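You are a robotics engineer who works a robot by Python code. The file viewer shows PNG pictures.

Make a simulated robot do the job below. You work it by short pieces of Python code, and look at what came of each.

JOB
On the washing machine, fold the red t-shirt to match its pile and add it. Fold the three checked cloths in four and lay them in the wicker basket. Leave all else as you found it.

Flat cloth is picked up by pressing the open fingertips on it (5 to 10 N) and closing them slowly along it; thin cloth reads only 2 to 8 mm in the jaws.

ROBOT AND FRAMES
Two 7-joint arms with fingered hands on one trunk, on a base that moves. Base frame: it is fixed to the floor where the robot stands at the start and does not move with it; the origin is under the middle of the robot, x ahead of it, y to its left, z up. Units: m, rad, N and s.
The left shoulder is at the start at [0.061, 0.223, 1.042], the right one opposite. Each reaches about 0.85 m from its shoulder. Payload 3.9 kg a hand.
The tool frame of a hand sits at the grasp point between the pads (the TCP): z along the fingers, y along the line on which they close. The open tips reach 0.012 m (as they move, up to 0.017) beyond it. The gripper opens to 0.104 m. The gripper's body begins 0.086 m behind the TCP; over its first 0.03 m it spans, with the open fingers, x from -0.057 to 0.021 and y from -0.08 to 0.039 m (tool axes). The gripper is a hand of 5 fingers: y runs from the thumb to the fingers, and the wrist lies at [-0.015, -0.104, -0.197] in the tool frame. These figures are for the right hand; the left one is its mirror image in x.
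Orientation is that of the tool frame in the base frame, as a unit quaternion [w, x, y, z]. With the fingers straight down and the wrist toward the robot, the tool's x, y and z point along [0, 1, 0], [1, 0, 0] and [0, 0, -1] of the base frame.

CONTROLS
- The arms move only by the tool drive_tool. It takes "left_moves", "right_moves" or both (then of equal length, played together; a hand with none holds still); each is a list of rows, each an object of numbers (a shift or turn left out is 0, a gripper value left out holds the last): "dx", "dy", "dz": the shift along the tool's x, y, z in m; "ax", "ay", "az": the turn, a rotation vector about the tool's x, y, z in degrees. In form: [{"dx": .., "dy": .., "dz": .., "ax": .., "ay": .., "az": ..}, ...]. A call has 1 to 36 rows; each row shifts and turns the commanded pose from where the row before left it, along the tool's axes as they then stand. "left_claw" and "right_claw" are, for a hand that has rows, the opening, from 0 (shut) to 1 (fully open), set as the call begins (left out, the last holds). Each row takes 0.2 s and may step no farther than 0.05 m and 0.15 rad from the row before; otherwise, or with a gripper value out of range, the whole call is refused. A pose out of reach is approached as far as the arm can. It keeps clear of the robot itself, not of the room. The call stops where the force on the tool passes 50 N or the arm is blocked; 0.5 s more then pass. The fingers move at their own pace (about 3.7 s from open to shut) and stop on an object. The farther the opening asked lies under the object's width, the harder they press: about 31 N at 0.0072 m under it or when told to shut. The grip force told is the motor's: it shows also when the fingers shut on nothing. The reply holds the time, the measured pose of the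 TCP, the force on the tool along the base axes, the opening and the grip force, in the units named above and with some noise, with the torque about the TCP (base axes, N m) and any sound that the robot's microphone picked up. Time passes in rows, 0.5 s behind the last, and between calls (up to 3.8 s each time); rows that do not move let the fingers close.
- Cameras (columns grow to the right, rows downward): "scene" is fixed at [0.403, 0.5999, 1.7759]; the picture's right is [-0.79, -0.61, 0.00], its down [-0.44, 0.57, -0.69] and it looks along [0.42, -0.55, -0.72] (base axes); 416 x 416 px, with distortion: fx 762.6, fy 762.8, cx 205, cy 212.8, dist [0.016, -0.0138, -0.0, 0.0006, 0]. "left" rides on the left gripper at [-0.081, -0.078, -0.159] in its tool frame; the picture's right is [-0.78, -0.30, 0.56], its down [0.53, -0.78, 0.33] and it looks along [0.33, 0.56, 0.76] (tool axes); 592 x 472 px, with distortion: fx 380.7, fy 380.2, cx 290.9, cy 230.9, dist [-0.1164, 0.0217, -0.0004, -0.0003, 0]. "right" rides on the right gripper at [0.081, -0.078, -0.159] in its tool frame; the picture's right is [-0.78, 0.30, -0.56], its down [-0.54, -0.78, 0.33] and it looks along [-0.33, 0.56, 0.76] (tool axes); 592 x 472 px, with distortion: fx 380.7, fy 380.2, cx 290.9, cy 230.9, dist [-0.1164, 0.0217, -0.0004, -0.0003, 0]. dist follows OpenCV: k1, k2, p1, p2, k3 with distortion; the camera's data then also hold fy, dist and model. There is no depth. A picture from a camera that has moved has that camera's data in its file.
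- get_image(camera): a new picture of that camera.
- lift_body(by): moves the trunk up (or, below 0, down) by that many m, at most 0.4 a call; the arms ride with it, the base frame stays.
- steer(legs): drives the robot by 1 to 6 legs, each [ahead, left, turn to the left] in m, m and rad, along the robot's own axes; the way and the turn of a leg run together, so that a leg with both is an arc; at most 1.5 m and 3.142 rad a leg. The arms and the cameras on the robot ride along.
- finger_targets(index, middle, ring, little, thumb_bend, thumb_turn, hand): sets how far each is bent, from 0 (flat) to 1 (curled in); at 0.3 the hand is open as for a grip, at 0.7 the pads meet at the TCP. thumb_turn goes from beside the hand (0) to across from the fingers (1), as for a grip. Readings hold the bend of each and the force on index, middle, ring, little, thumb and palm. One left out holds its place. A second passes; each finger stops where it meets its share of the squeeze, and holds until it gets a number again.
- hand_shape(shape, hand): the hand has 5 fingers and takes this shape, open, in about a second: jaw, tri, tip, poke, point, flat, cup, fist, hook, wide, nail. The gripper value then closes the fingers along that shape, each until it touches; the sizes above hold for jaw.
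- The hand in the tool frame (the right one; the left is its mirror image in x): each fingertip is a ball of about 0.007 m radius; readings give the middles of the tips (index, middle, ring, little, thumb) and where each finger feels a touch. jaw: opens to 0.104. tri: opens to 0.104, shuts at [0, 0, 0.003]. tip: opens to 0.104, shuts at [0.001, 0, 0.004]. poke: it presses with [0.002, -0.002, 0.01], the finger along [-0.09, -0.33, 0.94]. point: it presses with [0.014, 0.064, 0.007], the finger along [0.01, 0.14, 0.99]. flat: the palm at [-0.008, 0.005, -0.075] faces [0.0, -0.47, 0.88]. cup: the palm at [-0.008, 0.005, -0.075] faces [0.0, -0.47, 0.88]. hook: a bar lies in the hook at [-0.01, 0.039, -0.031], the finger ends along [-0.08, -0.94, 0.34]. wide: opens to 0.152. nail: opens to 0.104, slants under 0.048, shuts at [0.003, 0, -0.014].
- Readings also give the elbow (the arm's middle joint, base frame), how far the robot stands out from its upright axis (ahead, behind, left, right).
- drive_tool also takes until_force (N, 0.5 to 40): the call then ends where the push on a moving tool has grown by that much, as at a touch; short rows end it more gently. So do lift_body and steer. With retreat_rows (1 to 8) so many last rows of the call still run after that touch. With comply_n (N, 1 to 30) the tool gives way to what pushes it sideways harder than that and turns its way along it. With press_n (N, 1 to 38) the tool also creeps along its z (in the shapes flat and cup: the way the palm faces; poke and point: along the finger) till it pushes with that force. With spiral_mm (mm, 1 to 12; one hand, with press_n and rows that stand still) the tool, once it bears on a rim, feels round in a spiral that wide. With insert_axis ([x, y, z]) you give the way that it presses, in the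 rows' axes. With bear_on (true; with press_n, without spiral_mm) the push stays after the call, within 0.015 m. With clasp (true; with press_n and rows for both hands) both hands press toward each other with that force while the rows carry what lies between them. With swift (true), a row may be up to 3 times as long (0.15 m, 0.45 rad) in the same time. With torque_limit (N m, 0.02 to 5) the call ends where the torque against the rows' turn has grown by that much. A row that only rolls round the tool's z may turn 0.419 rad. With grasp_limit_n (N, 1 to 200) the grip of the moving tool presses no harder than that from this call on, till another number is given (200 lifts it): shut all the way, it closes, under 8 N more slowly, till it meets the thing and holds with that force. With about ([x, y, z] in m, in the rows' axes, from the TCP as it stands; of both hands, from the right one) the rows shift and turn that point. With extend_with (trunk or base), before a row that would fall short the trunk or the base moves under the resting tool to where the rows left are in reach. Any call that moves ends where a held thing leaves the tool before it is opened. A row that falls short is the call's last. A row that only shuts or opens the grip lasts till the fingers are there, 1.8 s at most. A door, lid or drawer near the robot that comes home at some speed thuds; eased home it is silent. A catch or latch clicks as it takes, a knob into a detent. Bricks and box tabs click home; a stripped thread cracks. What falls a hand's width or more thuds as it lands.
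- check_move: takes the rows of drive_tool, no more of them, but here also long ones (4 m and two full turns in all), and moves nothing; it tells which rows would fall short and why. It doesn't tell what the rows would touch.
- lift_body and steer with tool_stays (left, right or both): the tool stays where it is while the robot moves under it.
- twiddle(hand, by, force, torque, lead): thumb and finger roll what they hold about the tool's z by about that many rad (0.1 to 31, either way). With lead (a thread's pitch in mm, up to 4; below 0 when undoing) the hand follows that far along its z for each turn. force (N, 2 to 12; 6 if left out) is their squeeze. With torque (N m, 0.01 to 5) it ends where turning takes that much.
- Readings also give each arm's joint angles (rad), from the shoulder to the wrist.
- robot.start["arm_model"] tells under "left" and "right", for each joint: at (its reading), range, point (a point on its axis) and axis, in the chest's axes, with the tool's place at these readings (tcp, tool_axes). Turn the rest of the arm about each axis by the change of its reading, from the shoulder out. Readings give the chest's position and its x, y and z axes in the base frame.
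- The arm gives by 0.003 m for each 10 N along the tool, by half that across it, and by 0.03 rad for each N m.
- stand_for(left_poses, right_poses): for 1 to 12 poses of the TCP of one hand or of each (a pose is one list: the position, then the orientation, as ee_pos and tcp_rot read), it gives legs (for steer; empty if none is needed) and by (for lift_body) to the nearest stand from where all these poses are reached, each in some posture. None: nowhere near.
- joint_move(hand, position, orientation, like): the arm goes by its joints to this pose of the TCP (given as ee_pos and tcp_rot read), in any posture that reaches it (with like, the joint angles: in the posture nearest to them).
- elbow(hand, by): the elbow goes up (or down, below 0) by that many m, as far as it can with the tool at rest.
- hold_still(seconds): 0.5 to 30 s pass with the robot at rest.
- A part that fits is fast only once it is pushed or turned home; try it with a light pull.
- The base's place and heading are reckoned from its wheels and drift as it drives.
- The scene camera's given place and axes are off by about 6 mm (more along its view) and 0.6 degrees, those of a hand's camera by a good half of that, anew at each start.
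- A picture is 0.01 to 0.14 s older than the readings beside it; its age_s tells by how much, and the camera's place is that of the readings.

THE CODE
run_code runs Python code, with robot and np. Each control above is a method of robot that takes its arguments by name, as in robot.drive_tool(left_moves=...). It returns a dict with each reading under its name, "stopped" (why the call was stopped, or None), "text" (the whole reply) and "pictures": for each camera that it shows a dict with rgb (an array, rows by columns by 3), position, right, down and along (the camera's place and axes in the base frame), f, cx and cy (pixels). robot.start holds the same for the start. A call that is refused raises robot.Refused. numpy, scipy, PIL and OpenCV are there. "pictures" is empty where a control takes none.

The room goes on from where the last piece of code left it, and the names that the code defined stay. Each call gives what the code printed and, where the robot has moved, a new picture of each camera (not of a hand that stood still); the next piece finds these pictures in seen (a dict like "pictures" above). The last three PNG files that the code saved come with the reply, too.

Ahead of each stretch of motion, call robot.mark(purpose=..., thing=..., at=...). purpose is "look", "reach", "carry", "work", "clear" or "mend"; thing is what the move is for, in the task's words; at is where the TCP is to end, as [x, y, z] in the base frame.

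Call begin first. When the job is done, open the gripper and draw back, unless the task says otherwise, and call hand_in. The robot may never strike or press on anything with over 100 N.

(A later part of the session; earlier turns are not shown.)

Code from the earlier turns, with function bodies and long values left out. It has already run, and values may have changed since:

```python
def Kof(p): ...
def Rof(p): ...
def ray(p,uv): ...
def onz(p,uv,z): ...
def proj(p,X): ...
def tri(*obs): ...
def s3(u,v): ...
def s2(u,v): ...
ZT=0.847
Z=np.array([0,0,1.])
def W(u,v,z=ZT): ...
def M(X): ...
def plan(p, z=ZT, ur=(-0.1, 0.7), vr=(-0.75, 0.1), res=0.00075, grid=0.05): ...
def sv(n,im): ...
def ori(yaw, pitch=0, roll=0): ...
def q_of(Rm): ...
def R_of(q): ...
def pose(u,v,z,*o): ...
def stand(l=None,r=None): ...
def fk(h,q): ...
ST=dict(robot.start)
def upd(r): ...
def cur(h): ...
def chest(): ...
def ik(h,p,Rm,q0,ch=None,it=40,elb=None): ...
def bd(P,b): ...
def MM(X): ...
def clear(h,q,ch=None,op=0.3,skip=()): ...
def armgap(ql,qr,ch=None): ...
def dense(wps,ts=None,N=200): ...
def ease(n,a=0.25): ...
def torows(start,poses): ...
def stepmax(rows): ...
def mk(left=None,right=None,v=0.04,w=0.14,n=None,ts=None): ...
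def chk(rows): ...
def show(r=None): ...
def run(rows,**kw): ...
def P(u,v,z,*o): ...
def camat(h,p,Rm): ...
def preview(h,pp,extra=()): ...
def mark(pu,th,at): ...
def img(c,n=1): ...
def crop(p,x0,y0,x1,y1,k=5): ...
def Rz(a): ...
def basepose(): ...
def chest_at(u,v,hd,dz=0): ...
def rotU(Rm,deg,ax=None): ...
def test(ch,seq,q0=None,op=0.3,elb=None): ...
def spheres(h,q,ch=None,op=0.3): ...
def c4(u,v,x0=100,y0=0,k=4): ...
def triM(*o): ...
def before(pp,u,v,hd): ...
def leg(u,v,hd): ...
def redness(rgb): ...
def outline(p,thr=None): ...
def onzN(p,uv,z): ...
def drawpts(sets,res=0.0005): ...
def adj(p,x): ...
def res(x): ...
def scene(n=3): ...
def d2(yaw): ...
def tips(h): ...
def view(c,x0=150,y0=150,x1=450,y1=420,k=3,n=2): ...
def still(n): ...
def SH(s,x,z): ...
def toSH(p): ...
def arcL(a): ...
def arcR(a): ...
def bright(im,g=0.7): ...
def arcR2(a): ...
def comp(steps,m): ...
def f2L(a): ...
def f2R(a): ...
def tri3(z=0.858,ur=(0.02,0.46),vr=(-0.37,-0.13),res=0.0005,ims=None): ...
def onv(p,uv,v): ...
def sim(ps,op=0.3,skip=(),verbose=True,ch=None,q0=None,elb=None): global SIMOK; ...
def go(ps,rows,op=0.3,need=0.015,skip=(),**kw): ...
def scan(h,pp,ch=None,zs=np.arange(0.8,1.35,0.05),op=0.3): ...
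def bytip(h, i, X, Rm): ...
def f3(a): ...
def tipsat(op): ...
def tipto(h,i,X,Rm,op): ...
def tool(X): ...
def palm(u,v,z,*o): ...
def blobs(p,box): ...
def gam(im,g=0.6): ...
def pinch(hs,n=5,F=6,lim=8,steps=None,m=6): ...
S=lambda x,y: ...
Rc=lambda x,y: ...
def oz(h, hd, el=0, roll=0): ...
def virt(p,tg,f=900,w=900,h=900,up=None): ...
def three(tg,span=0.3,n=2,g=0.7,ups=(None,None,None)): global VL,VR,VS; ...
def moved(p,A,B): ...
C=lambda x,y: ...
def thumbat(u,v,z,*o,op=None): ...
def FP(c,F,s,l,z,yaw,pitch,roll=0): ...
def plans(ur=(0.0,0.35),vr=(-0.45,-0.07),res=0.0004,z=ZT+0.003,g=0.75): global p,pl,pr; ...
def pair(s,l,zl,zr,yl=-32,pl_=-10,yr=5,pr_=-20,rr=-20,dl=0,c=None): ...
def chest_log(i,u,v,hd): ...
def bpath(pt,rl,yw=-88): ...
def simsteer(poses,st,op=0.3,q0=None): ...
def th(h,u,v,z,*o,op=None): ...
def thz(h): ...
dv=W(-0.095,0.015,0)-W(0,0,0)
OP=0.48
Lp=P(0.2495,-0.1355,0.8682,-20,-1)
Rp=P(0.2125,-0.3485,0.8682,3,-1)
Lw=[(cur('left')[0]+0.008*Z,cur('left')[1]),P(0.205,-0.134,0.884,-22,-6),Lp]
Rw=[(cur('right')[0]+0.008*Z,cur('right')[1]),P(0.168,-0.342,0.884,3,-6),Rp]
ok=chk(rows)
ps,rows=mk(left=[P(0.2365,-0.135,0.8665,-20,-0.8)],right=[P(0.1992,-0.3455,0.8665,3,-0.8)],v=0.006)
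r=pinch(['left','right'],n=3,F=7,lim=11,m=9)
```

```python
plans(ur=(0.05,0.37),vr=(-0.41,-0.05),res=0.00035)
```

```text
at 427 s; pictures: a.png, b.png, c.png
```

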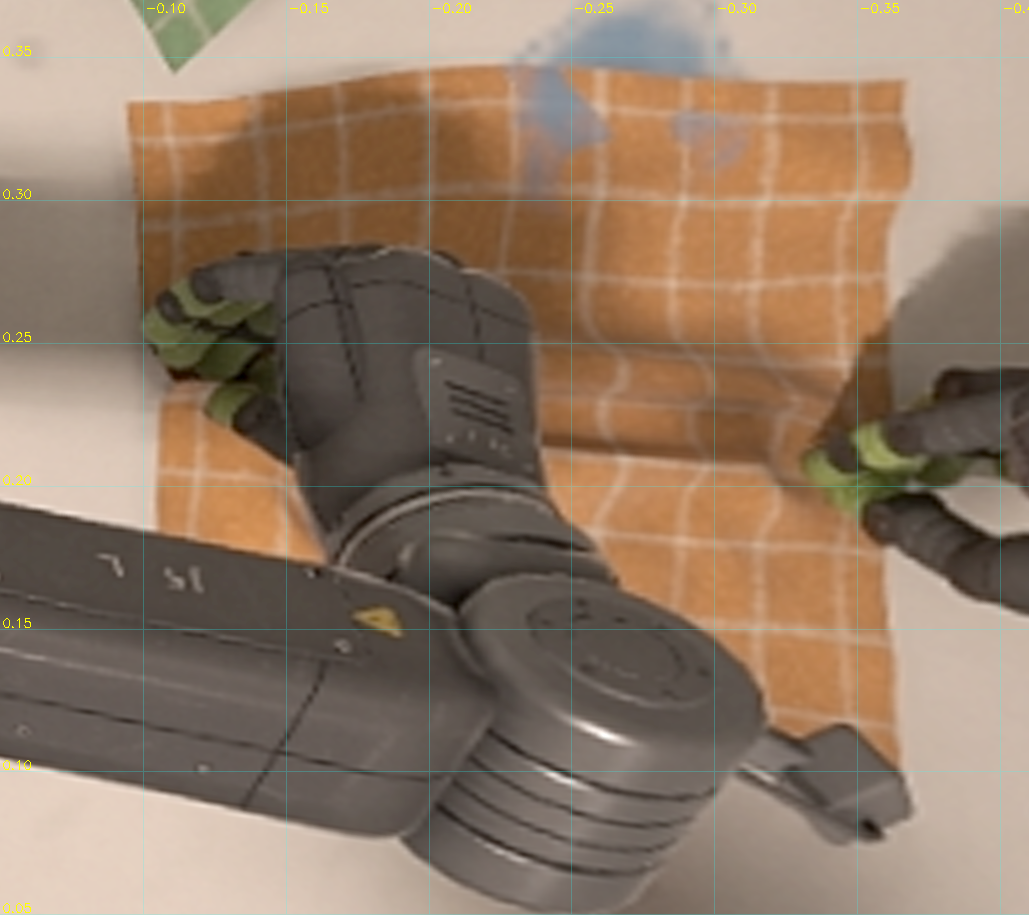

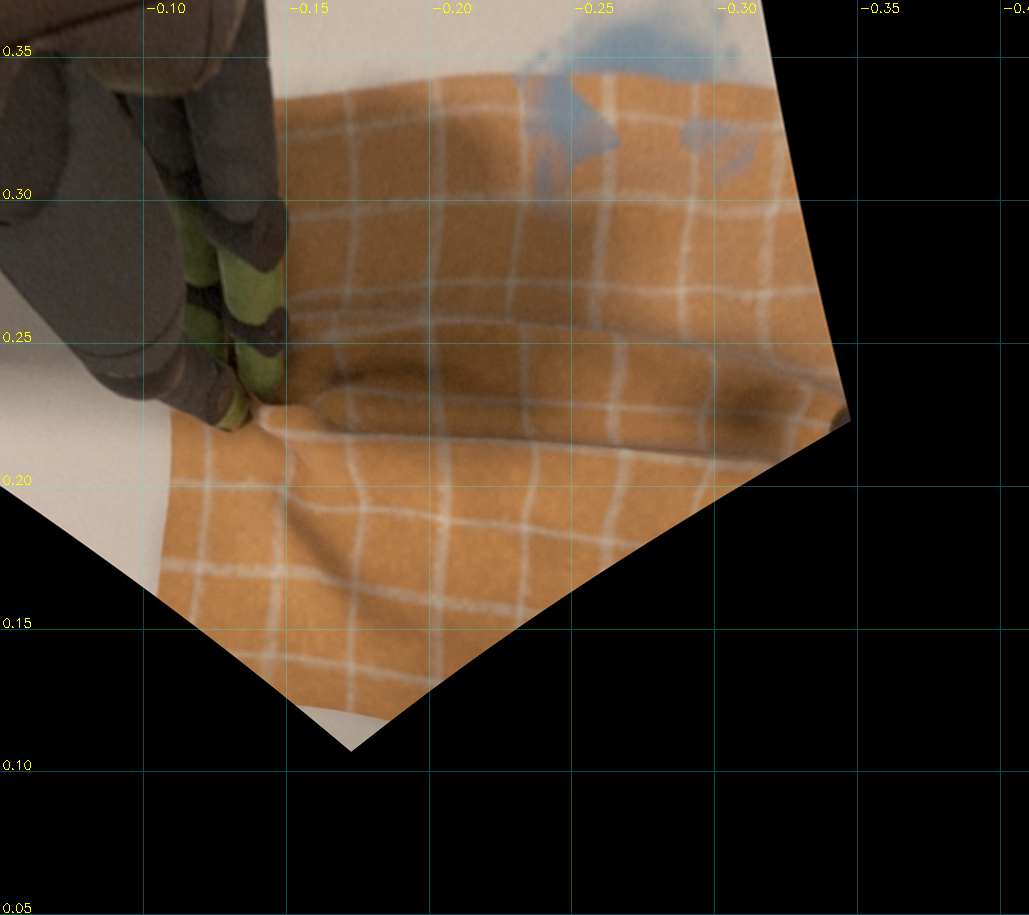

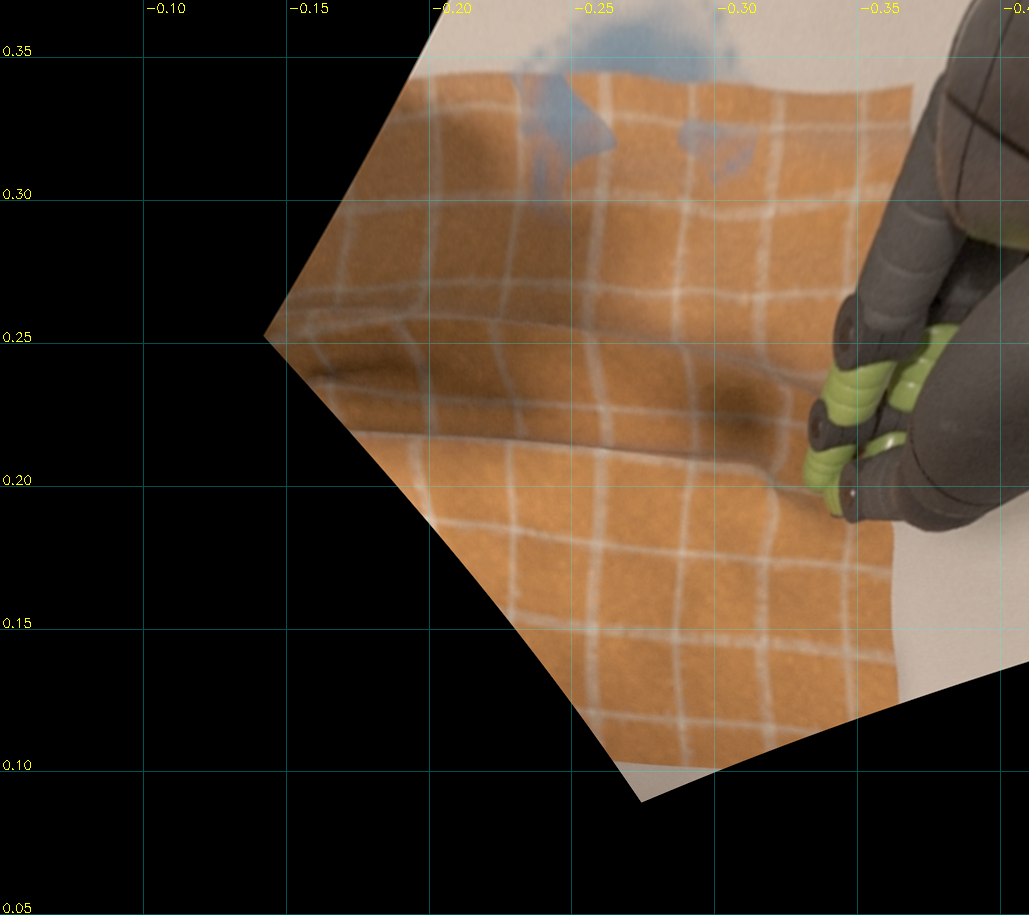

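```python
mark('mend','middle line of the orange checked cloth',W(0.213,-0.34,0.866))
p0,R0=cur('right')
r=run({'right':torows((p0,R0),[(p0+0.006*Z,R0),(p0+0.011*Z,R0)])})
p1,R1=cur('right')
ps,rows=mk(right=[P(0.210,-0.340,0.869,3,0.2)],v=0.004,n=6)
r=run(rows,right_claw=OP);show(r);print(tips('right'))
pr=img('right',3);sv('c.png',bright(plan(pr,ZT+0.003,(0.08,0.36),(-0.40,-0.2),0.0003)))
```

```text
t 429.2 stopped None
  left M [ 0.2366 -0.1358  0.8632] F [-1.1, -1.2, 7.1] w 0.0 g 10.9 ff [0.0, 0.0, 0.0, 0.1, 2.9, 0.0] elb [0.182 0.21  0.995] q [ 1.46  0.34 -1.27  1.68  0.69 -1.66  1.32] (0.043, 'sink', 'elbow')
  right M [ 0.2104 -0.3397  0.869 ] F [0.6, 0.6, -1.1] w 0.0493 g 0.0 ff [0.0, 0.0, 0.0, 0.0, 0.0, 0.0] elb [-0.194 -0.403  1.05 ] q [ 1.64  0.65 -1.45  1.37  1.38 -1.    0.19] (0.065, 'machine', 'thumbbase')
  > right joints allow a turn about the tool's z of: [2.269, -1.047]
  > stops so far: 1
[[ 0.242  -0.3323  0.8651]
 [ 0.2425 -0.3489  0.8646]
 [ 0.2447 -0.3649  0.8682]
 [ 0.2469 -0.3796  0.8812]
 [ 0.1775 -0.3417  0.8655]]
at 429 s; pictures: scene, right, c.png
```

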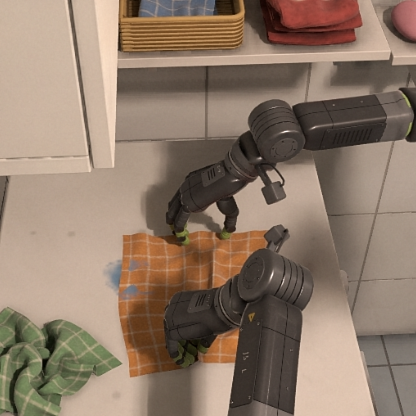

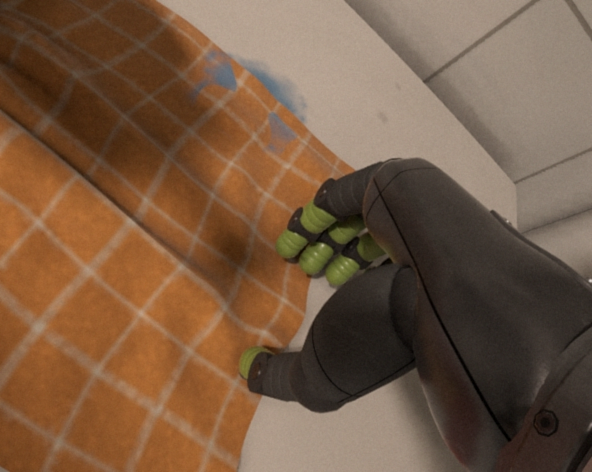

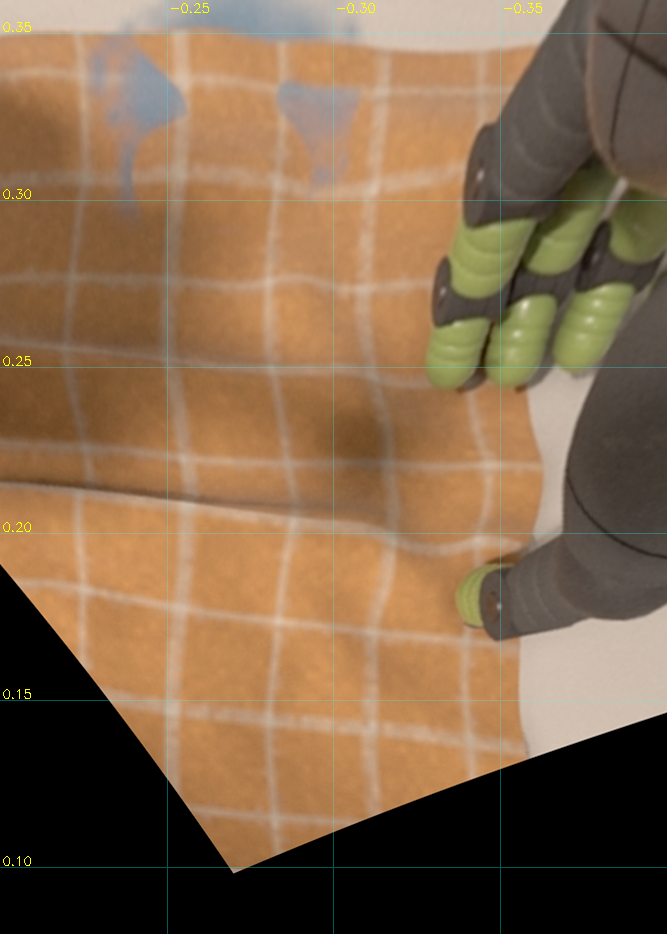

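```python
ps,rows=mk(right=[P(0.2185,-0.333,0.8668,2,0.2)],v=0.005)
r=run(rows);show(r)
r=pinch(['right'],n=3,F=6.5,lim=11,m=9)
sv('b.png',bright(view('right',70,150,390,450,3)))
pr=img('right',3);sv('c.png',bright(plan(pr,ZT+0.003,(0.08,0.36),(-0.40,-0.2),0.0003)))
```

```text
t 430.3 stopped None
  left M [ 0.2366 -0.1358  0.8632] F [-1.1, -1.1, 7.0] w 0.0 g 11.2 ff [0.0, 0.0, 0.1, 0.1, 3.0, 0.0] elb [0.182 0.21  0.995] q [ 1.46  0.34 -1.27  1.68  0.69 -1.66  1.32] (0.043, 'sink', 'elbow')
  right M [ 0.2178 -0.3333  0.8666] F [0.8, 0.7, -0.9] w 0.0493 g 0.1 ff [0.0, 0.0, 0.0, 0.1, 0.1, 0.0] elb [-0.184 -0.398  1.05 ] q [ 1.64  0.61 -1.45  1.35  1.35 -1.    0.23] (0.063, 'machine', 'thumbbase')
  > right joints allow a turn about the tool's z of: [2.094, -1.047]
  > stops so far: 1
t 431.1 stopped None
  left M [ 0.2366 -0.1357  0.8632] F [-0.2, -1.3, 6.3] w 0.0 g 10.9 ff [0.0, 0.0, 0.1, 0.1, 2.2, 0.1] elb [0.182 0.21  0.995] q [ 1.46  0.34 -1.27  1.68  0.69 -1.66  1.32] (0.044, 'sink', 'elbow')
  right M [ 0.2186 -0.333   0.8616] F [1.3, 0.8, 5.6] w 0.0496 g 0.0 ff [0.1, 0.0, 0.0, 0.0, 0.1, 0.1] elb [-0.186 -0.398  1.047] q [ 1.63  0.61 -1.45  1.35  1.34 -0.99  0.24] (0.057, 'machine', 'thumbbase')
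  > right joints allow a turn about the tool's z of: [2.094, -1.047]
  > stops so far: 1
t 435.5 stopped None
  left M [ 0.2366 -0.1357  0.8632] F [-0.4, -1.4, 6.7] w 0.0 g 11.0 ff [0.0, 0.0, 0.0, 0.0, 2.5, 0.0] elb [0.182 0.21  0.995] q [ 1.46  0.34 -1.27  1.68  0.69 -1.66  1.32] (0.044, 'sink', 'elbow')
  right M [ 0.2183 -0.3326  0.8625] F [-0.7, 0.9, 6.1] w 0.0 g 11.8 ff [0.0, 0.0, 0.1, 0.0, 0.4, 0.1] elb [-0.184 -0.398  1.047] q [ 1.63  0.61 -1.45  1.35  1.35 -1.    0.23] (0.059, 'machine', 'thumbbase')
  > right joints allow a turn about the tool's z of: [2.094, -1.047]
  > stops so far: 1
right [[0.0052, 0.0046, 0.0034], [-0.0108, 0.002, 0.0038], [-0.0273, 0.001, 0.0015], [-0.0421, 0.0016, -0.0117], [-0.0011, -0.0093, 0.0037]]
at 436 s; pictures: scene, right, b.png, c.png
```

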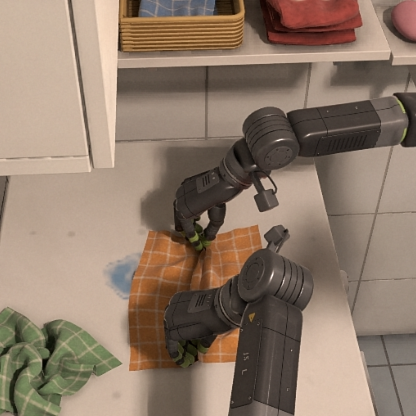

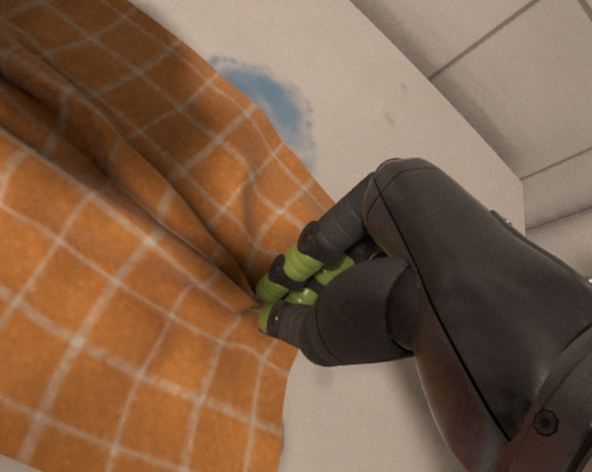

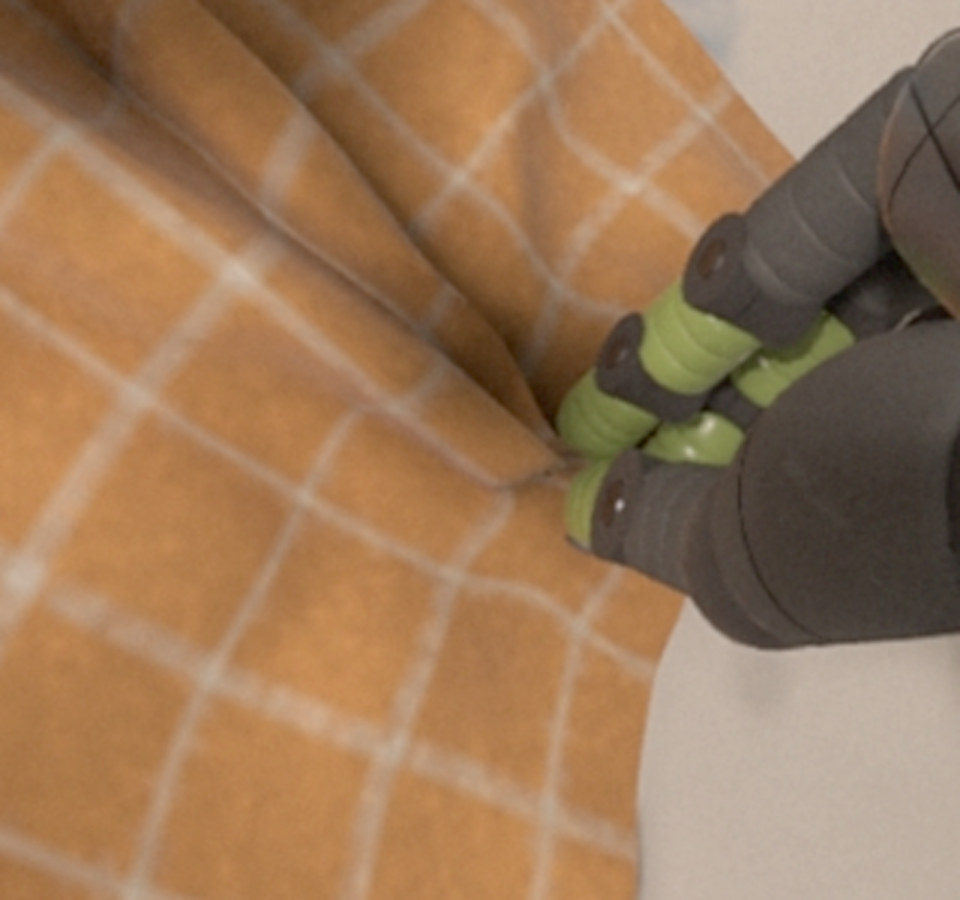

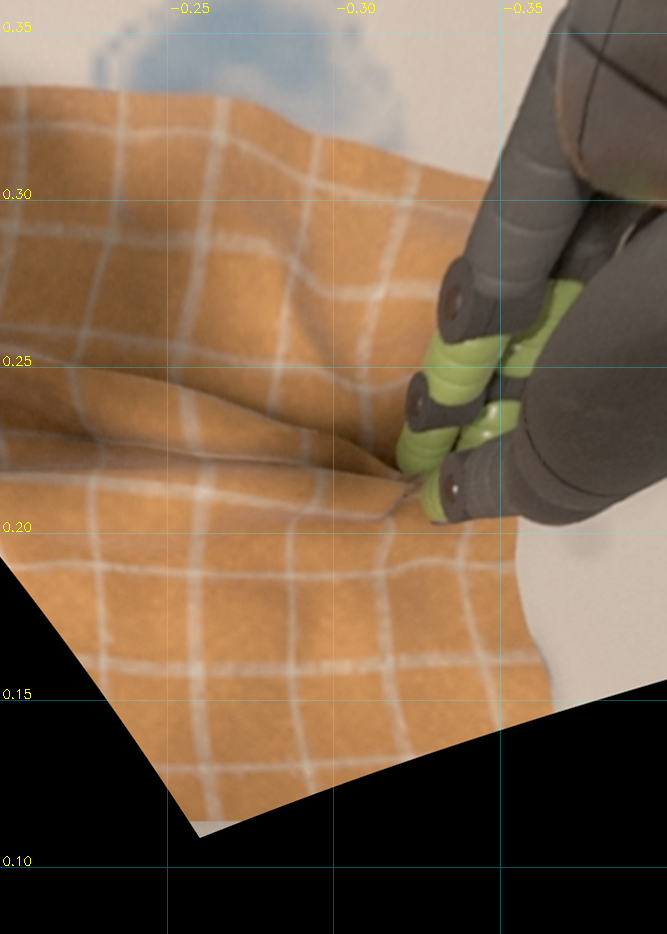

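```python
F=-6;c1=(0.228,-0.233)
def pair2(s,l,z,pt=-3,yl=-16,yr=11,dl=0): return FP(c1,F,s,l+dl,z,yl,pt),FP(c1,F,s,-l+dl,z,yr,pt)
seq=[pair2(0,0.101,0.90,-2,-15,9),pair2(0.0,0.106,1.0,-5)]
ps,rows=mk(left=[a for a,b in seq],right=[b for a,b in seq],v=0.014,ts=[0,1,3.3])
mark('work','orange checked cloth (first fold)',seq[-1][0][0])
r=go(ps,rows,op=0.1)
print(ST['left_fingertips'],ST['right_fingertips'])
three(W(0.228,-0.233,0.94),0.36,n=1)
```

```text
sim left n 14 err 0.0002 lim 0.20 (0.044, 'sink', 'elbow', 0) q [ 1.68  0.33 -1.15  1.68  0.83 -1.8   1.21] elbow [0.188 0.204 1.066]
 sim right n 14 err 0.0002 lim 0.87 (0.059, 'machine', 'thumbbase', 0) q [ 1.81  0.63 -1.34  1.31  1.5  -1.14  0.11] elbow [-0.19  -0.399  1.099]
 gap (0.018, 'cam', 'cam', 0)
 check: ['every row is in reach']
t 438.8 stopped None
  left M [ 0.2405 -0.1277  0.9954] F [0.7, -1.2, -0.2] w 0.0 g 11.1 ff [0.1, 0.0, 0.1, 0.0, 0.0, 0.0] elb [0.19  0.205 1.063] q [ 1.67  0.33 -1.14  1.69  0.82 -1.81  1.22] (0.11, 'sink', 'elbow')
  right M [ 0.2176 -0.3391  0.9949] F [0.0, 1.8, -1.0] w 0.0 g 11.7 ff [0.1, 0.0, 0.0, 0.0, 0.1, 0.0] elb [-0.191 -0.401  1.097] q [ 1.8   0.63 -1.34  1.33  1.49 -1.14  0.11] (0.068, 'shelf1', 'fore')
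  > left joints allow a turn about the tool's z of: [2.618, -1.92]
  > right joints allow a turn about the tool's z of: [2.269, -1.047]
  > stops so far: 1
[[-0.0076, 0.0012, 0.0046], [0.0115, 0.0009, 0.0045], [0.0279, -0.0013, 0.0016], [0.0434, 0.0004, -0.0127], [0.0018, -0.0095, 0.0048]] [[0.0061, 0.0029, 0.0039], [-0.0109, 0.0027, 0.0046], [-0.0273, 0.001, 0.0015], [-0.0421, 0.0016, -0.0117], [-0.0011, -0.0071, 0.0042]]
at 440 s; pictures: scene, right, left, a.png, b.png, c.png
```

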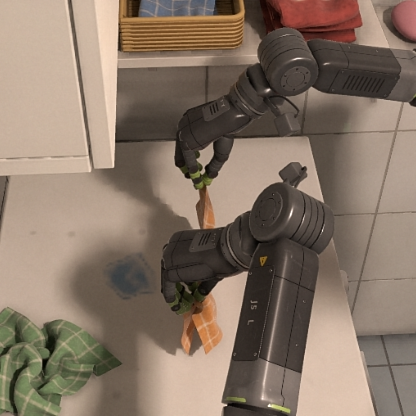

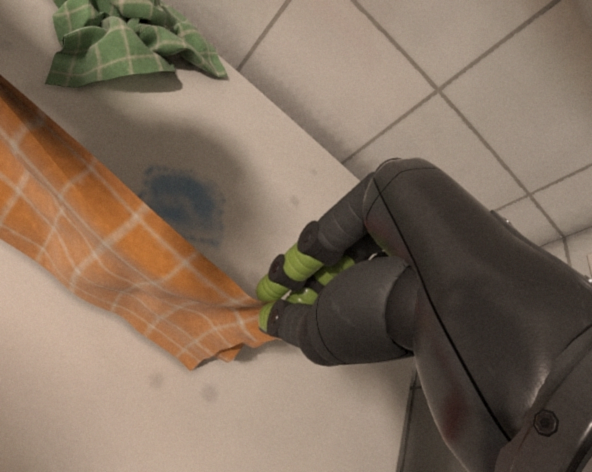

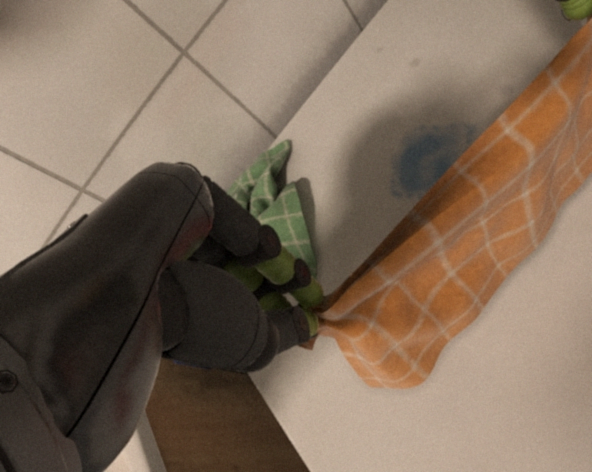

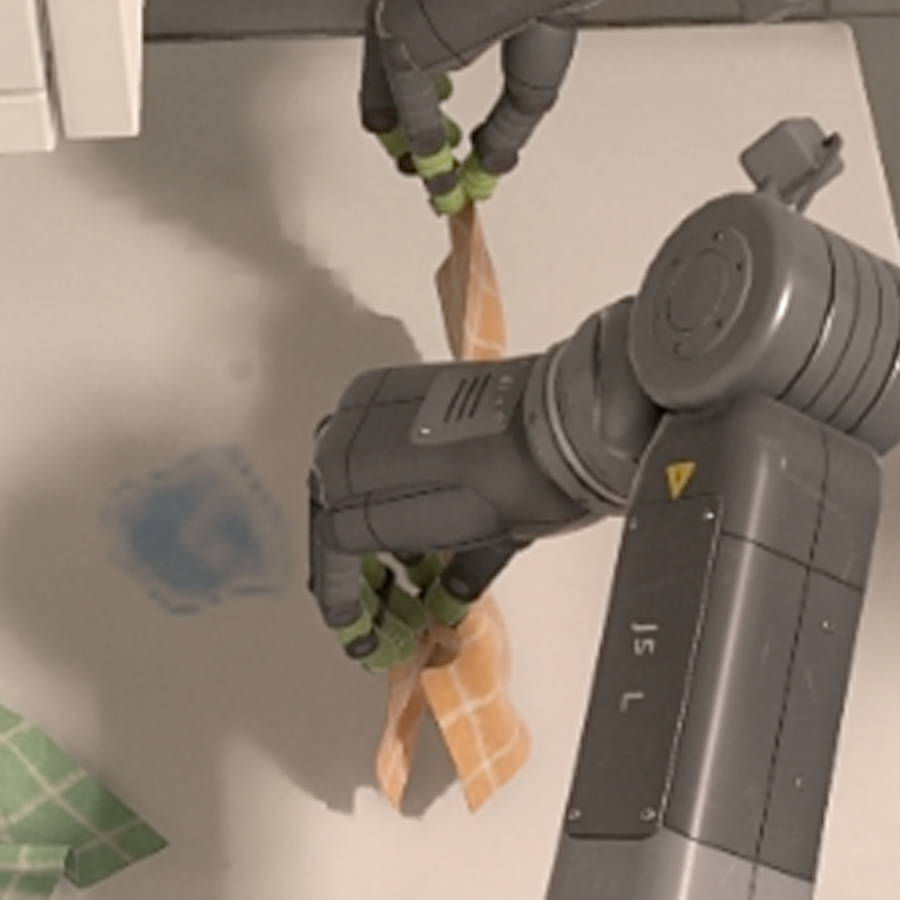

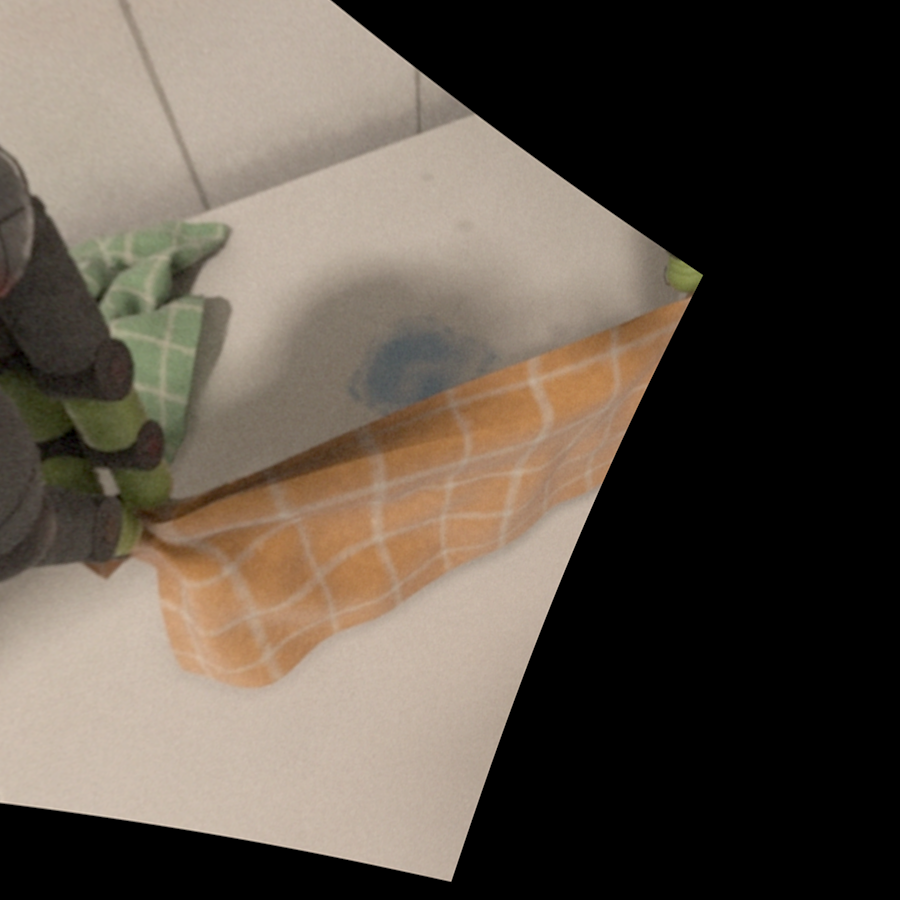

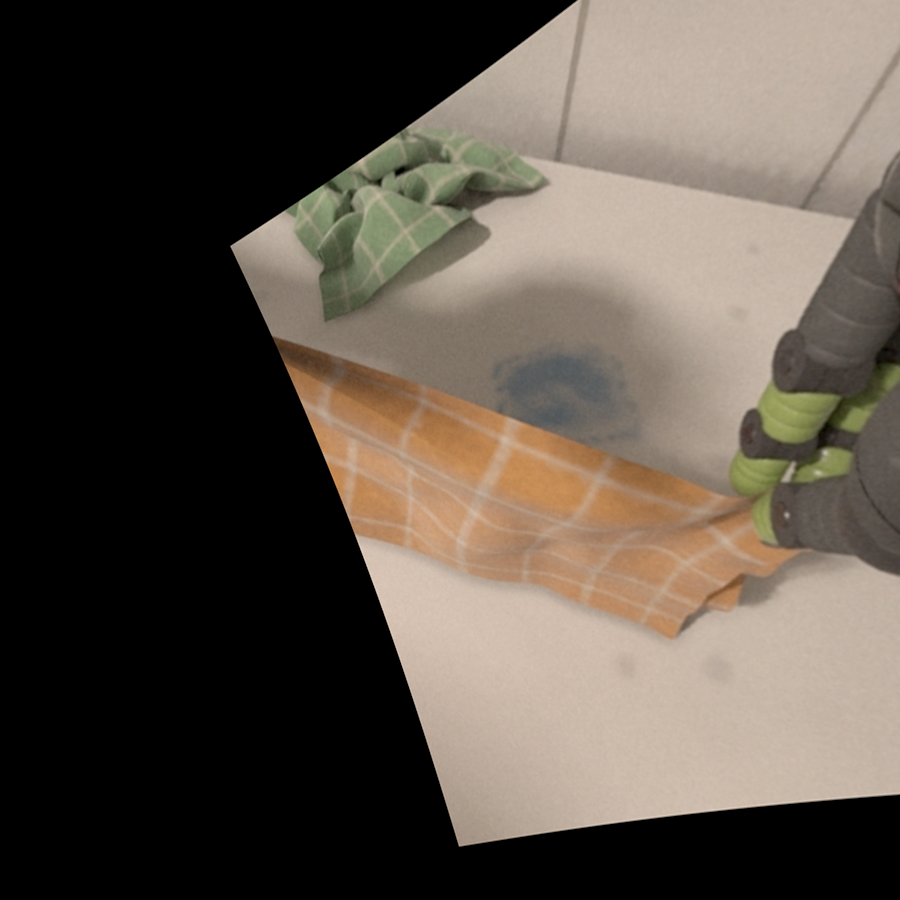

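```python
seq=[pair2(-0.04,0.105,0.968,-14,-20,10),pair2(-0.10,0.105,0.915,-22,-24,9,-0.008),pair2(-0.145,0.105,0.882,-25,-26,8,-0.014),pair2(-0.16,0.105,0.875,-25,-26,8,-0.016)]
ps,rows=mk(left=[a for a,b in seq],right=[b for a,b in seq],v=0.014)
r=go(ps,rows,op=0.1)
plans(ur=(0.0,0.25),vr=(-0.40,-0.06),res=0.00035)
```

```text
sim left n 20 err 0.0001 lim 0.04 (0.022, 'sink', 'elbow', 19) q [ 1.42  0.22 -1.56  2.24  0.21 -1.97  1.63] elbow [0.166 0.172 0.974]
 sim right n 20 err 0.0001 lim 0.37 (0.043, 'shelf2', 'elbow', 10) q [ 1.33  1.32 -1.35  2.15  0.87 -0.49  0.62] elbow [-0.414 -0.433  1.035]
 gap (0.047, 'cam', 'cam', 0)
 check: ['every row is in reach']
t 444.8 stopped None
  left M [ 0.0783 -0.1275  0.875 ] F [0.6, -1.2, 0.1] w 0.0 g 11.0 ff [0.0, 0.0, 0.1, 0.0, 0.1, 0.0] elb [0.167 0.173 0.977] q [ 1.43  0.22 -1.56  2.24  0.23 -1.97  1.63] (0.026, 'sink', 'elbow')
  right M [ 0.0562 -0.3368  0.8747] F [0.3, 1.8, -0.9] w 0.0 g 11.1 ff [0.1, 0.1, 0.0, 0.0, 0.1, 0.0] elb [-0.414 -0.432  1.036] q [ 1.33  1.32 -1.34  2.15  0.87 -0.5   0.62] (0.048, 'machine', 'thumbbase')
  > left joints allow a turn about the tool's z of: [4.887, 0.0]
  > right joints allow a turn about the tool's z of: [2.269, 0.0]
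  > stops so far: 1
at 445 s; pictures: scene, right, left, a.png, b.png, c.png
```

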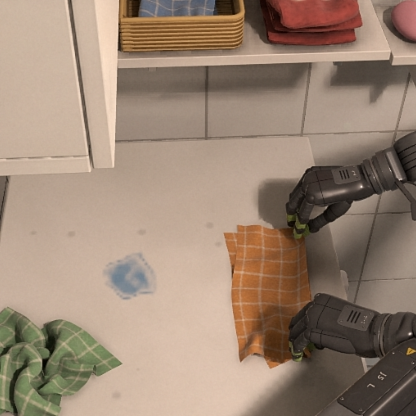

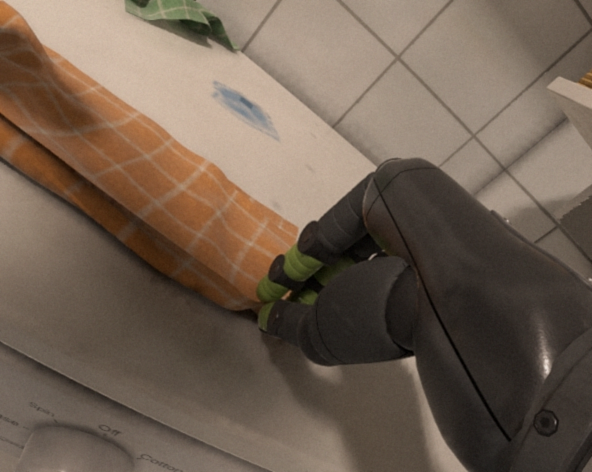

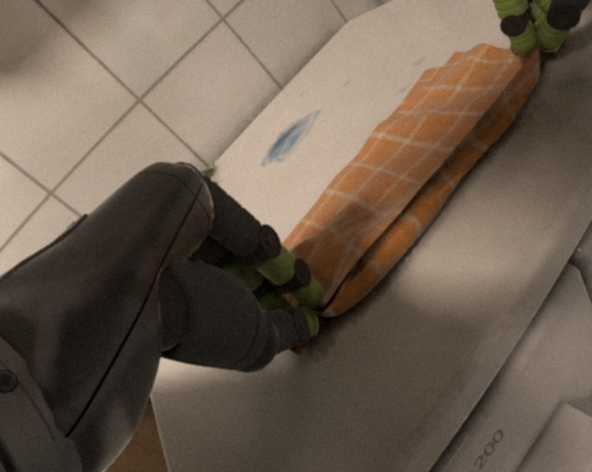

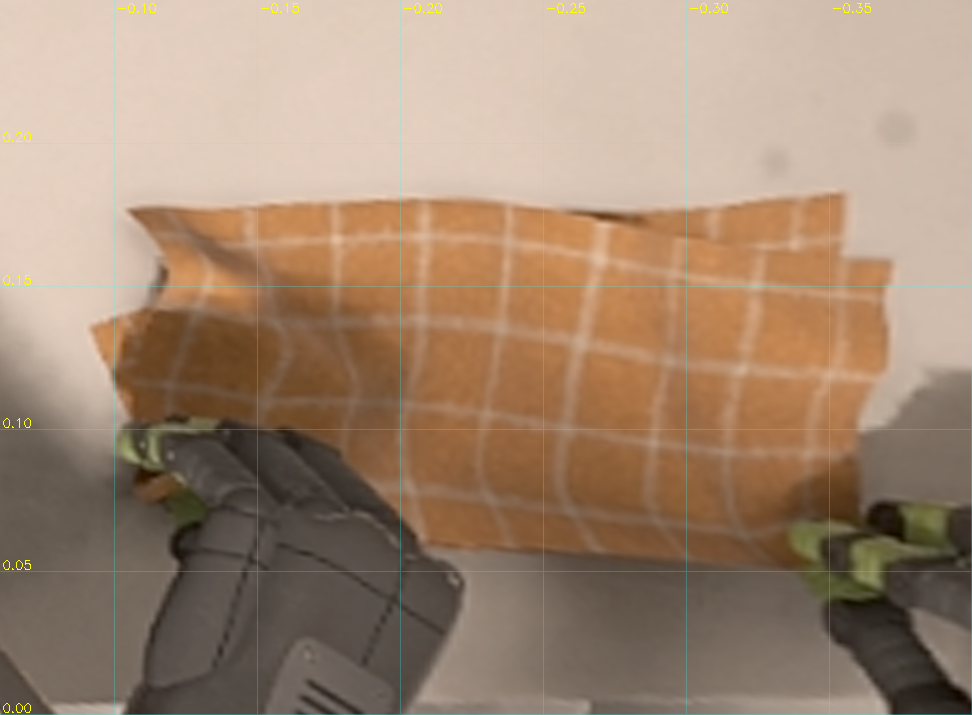

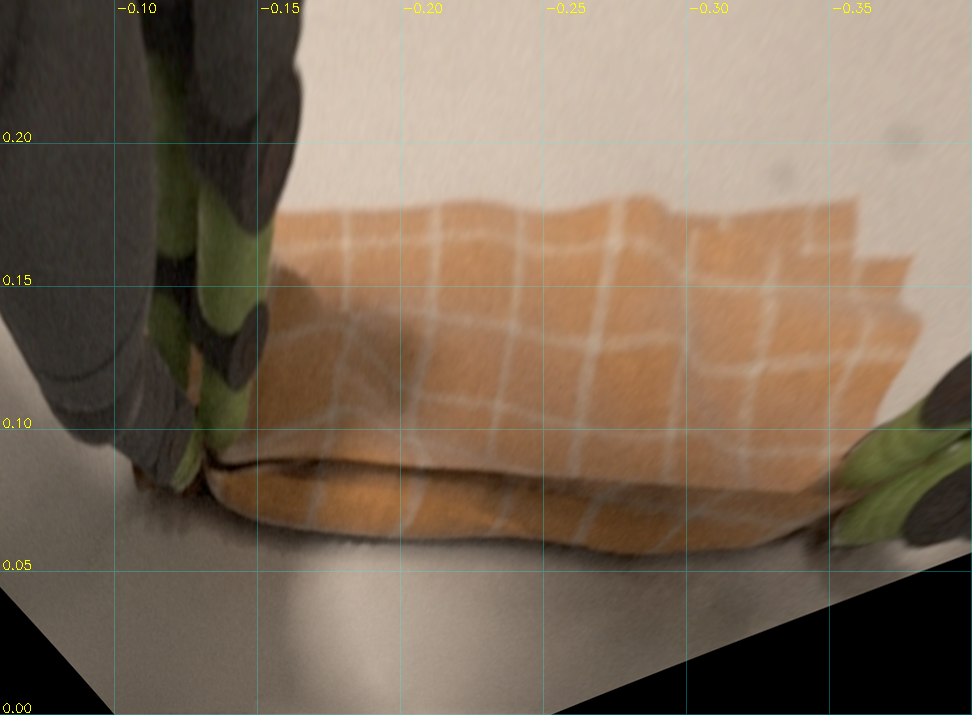

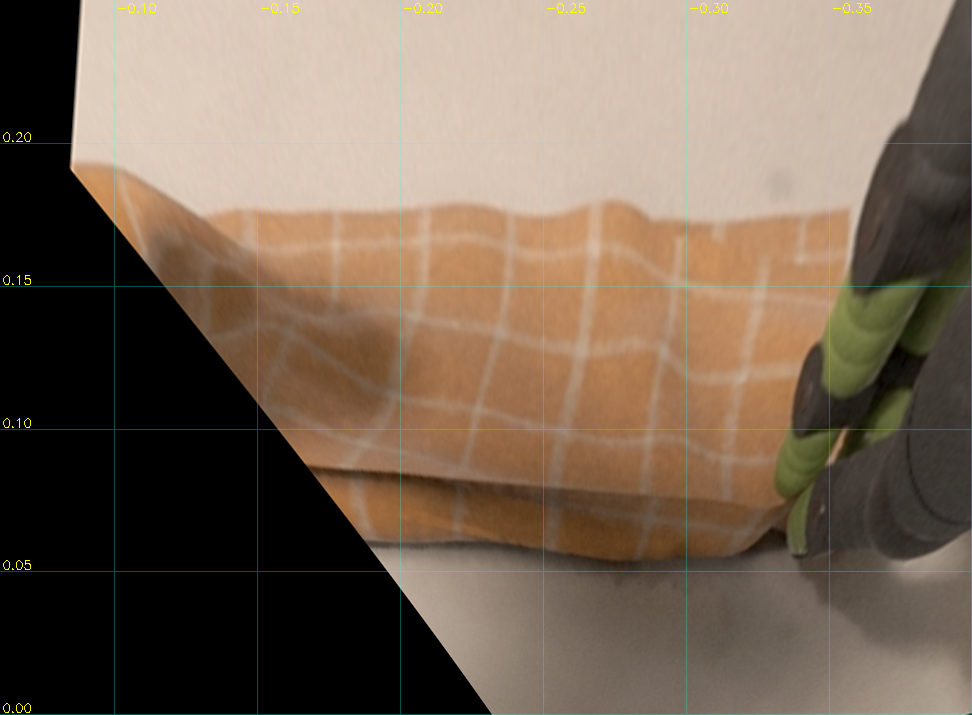

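```python
p=scene(8);v=virt(p,W(0.135,-0.125,0.86),6500,900,800);sv('a.png',bright(v['rgb'],0.8))
pr=img('right',4);v=virt(pr,W(0.135,-0.14,0.86),1700,900,600);sv('b.png',bright(v['rgb'],0.7))
```

```text
at 445 s; pictures: a.png, b.png
```

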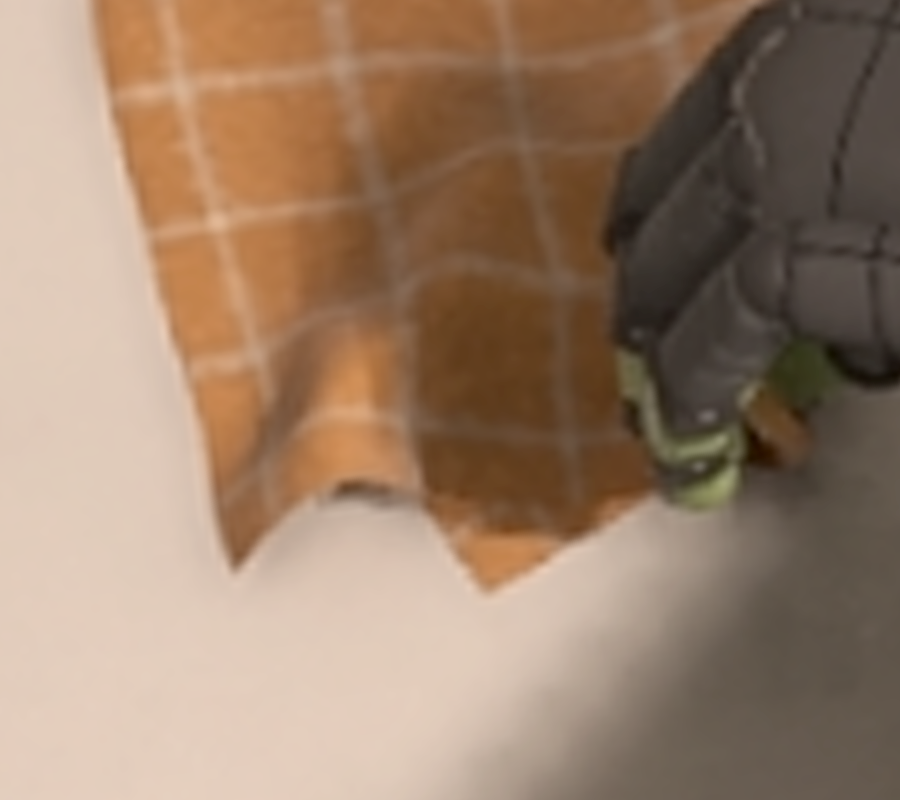

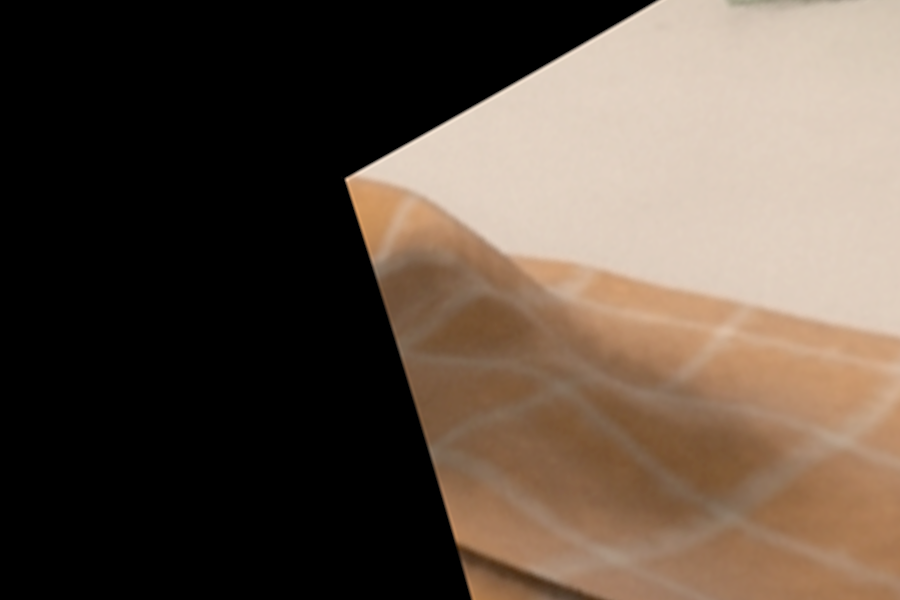

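```python
import inspect
plans(ur=(-0.02,0.30),vr=(-0.42,-0.04),res=0.0004)
show()
```

```text
t 444.8 stopped None
  left M [ 0.0783 -0.1275  0.875 ] F [0.6, -1.2, 0.1] w 0.0 g 11.0 ff [0.0, 0.0, 0.1, 0.0, 0.1, 0.0] elb [0.167 0.173 0.977] q [ 1.43  0.22 -1.56  2.24  0.23 -1.97  1.63] (0.026, 'sink', 'elbow')
  right M [ 0.0562 -0.3368  0.8747] F [0.3, 1.8, -0.9] w 0.0 g 11.1 ff [0.1, 0.1, 0.0, 0.0, 0.1, 0.0] elb [-0.414 -0.432  1.036] q [ 1.33  1.32 -1.34  2.15  0.87 -0.5   0.62] (0.048, 'machine', 'thumbbase')
at 445 s; pictures: a.png, b.png, c.png
```

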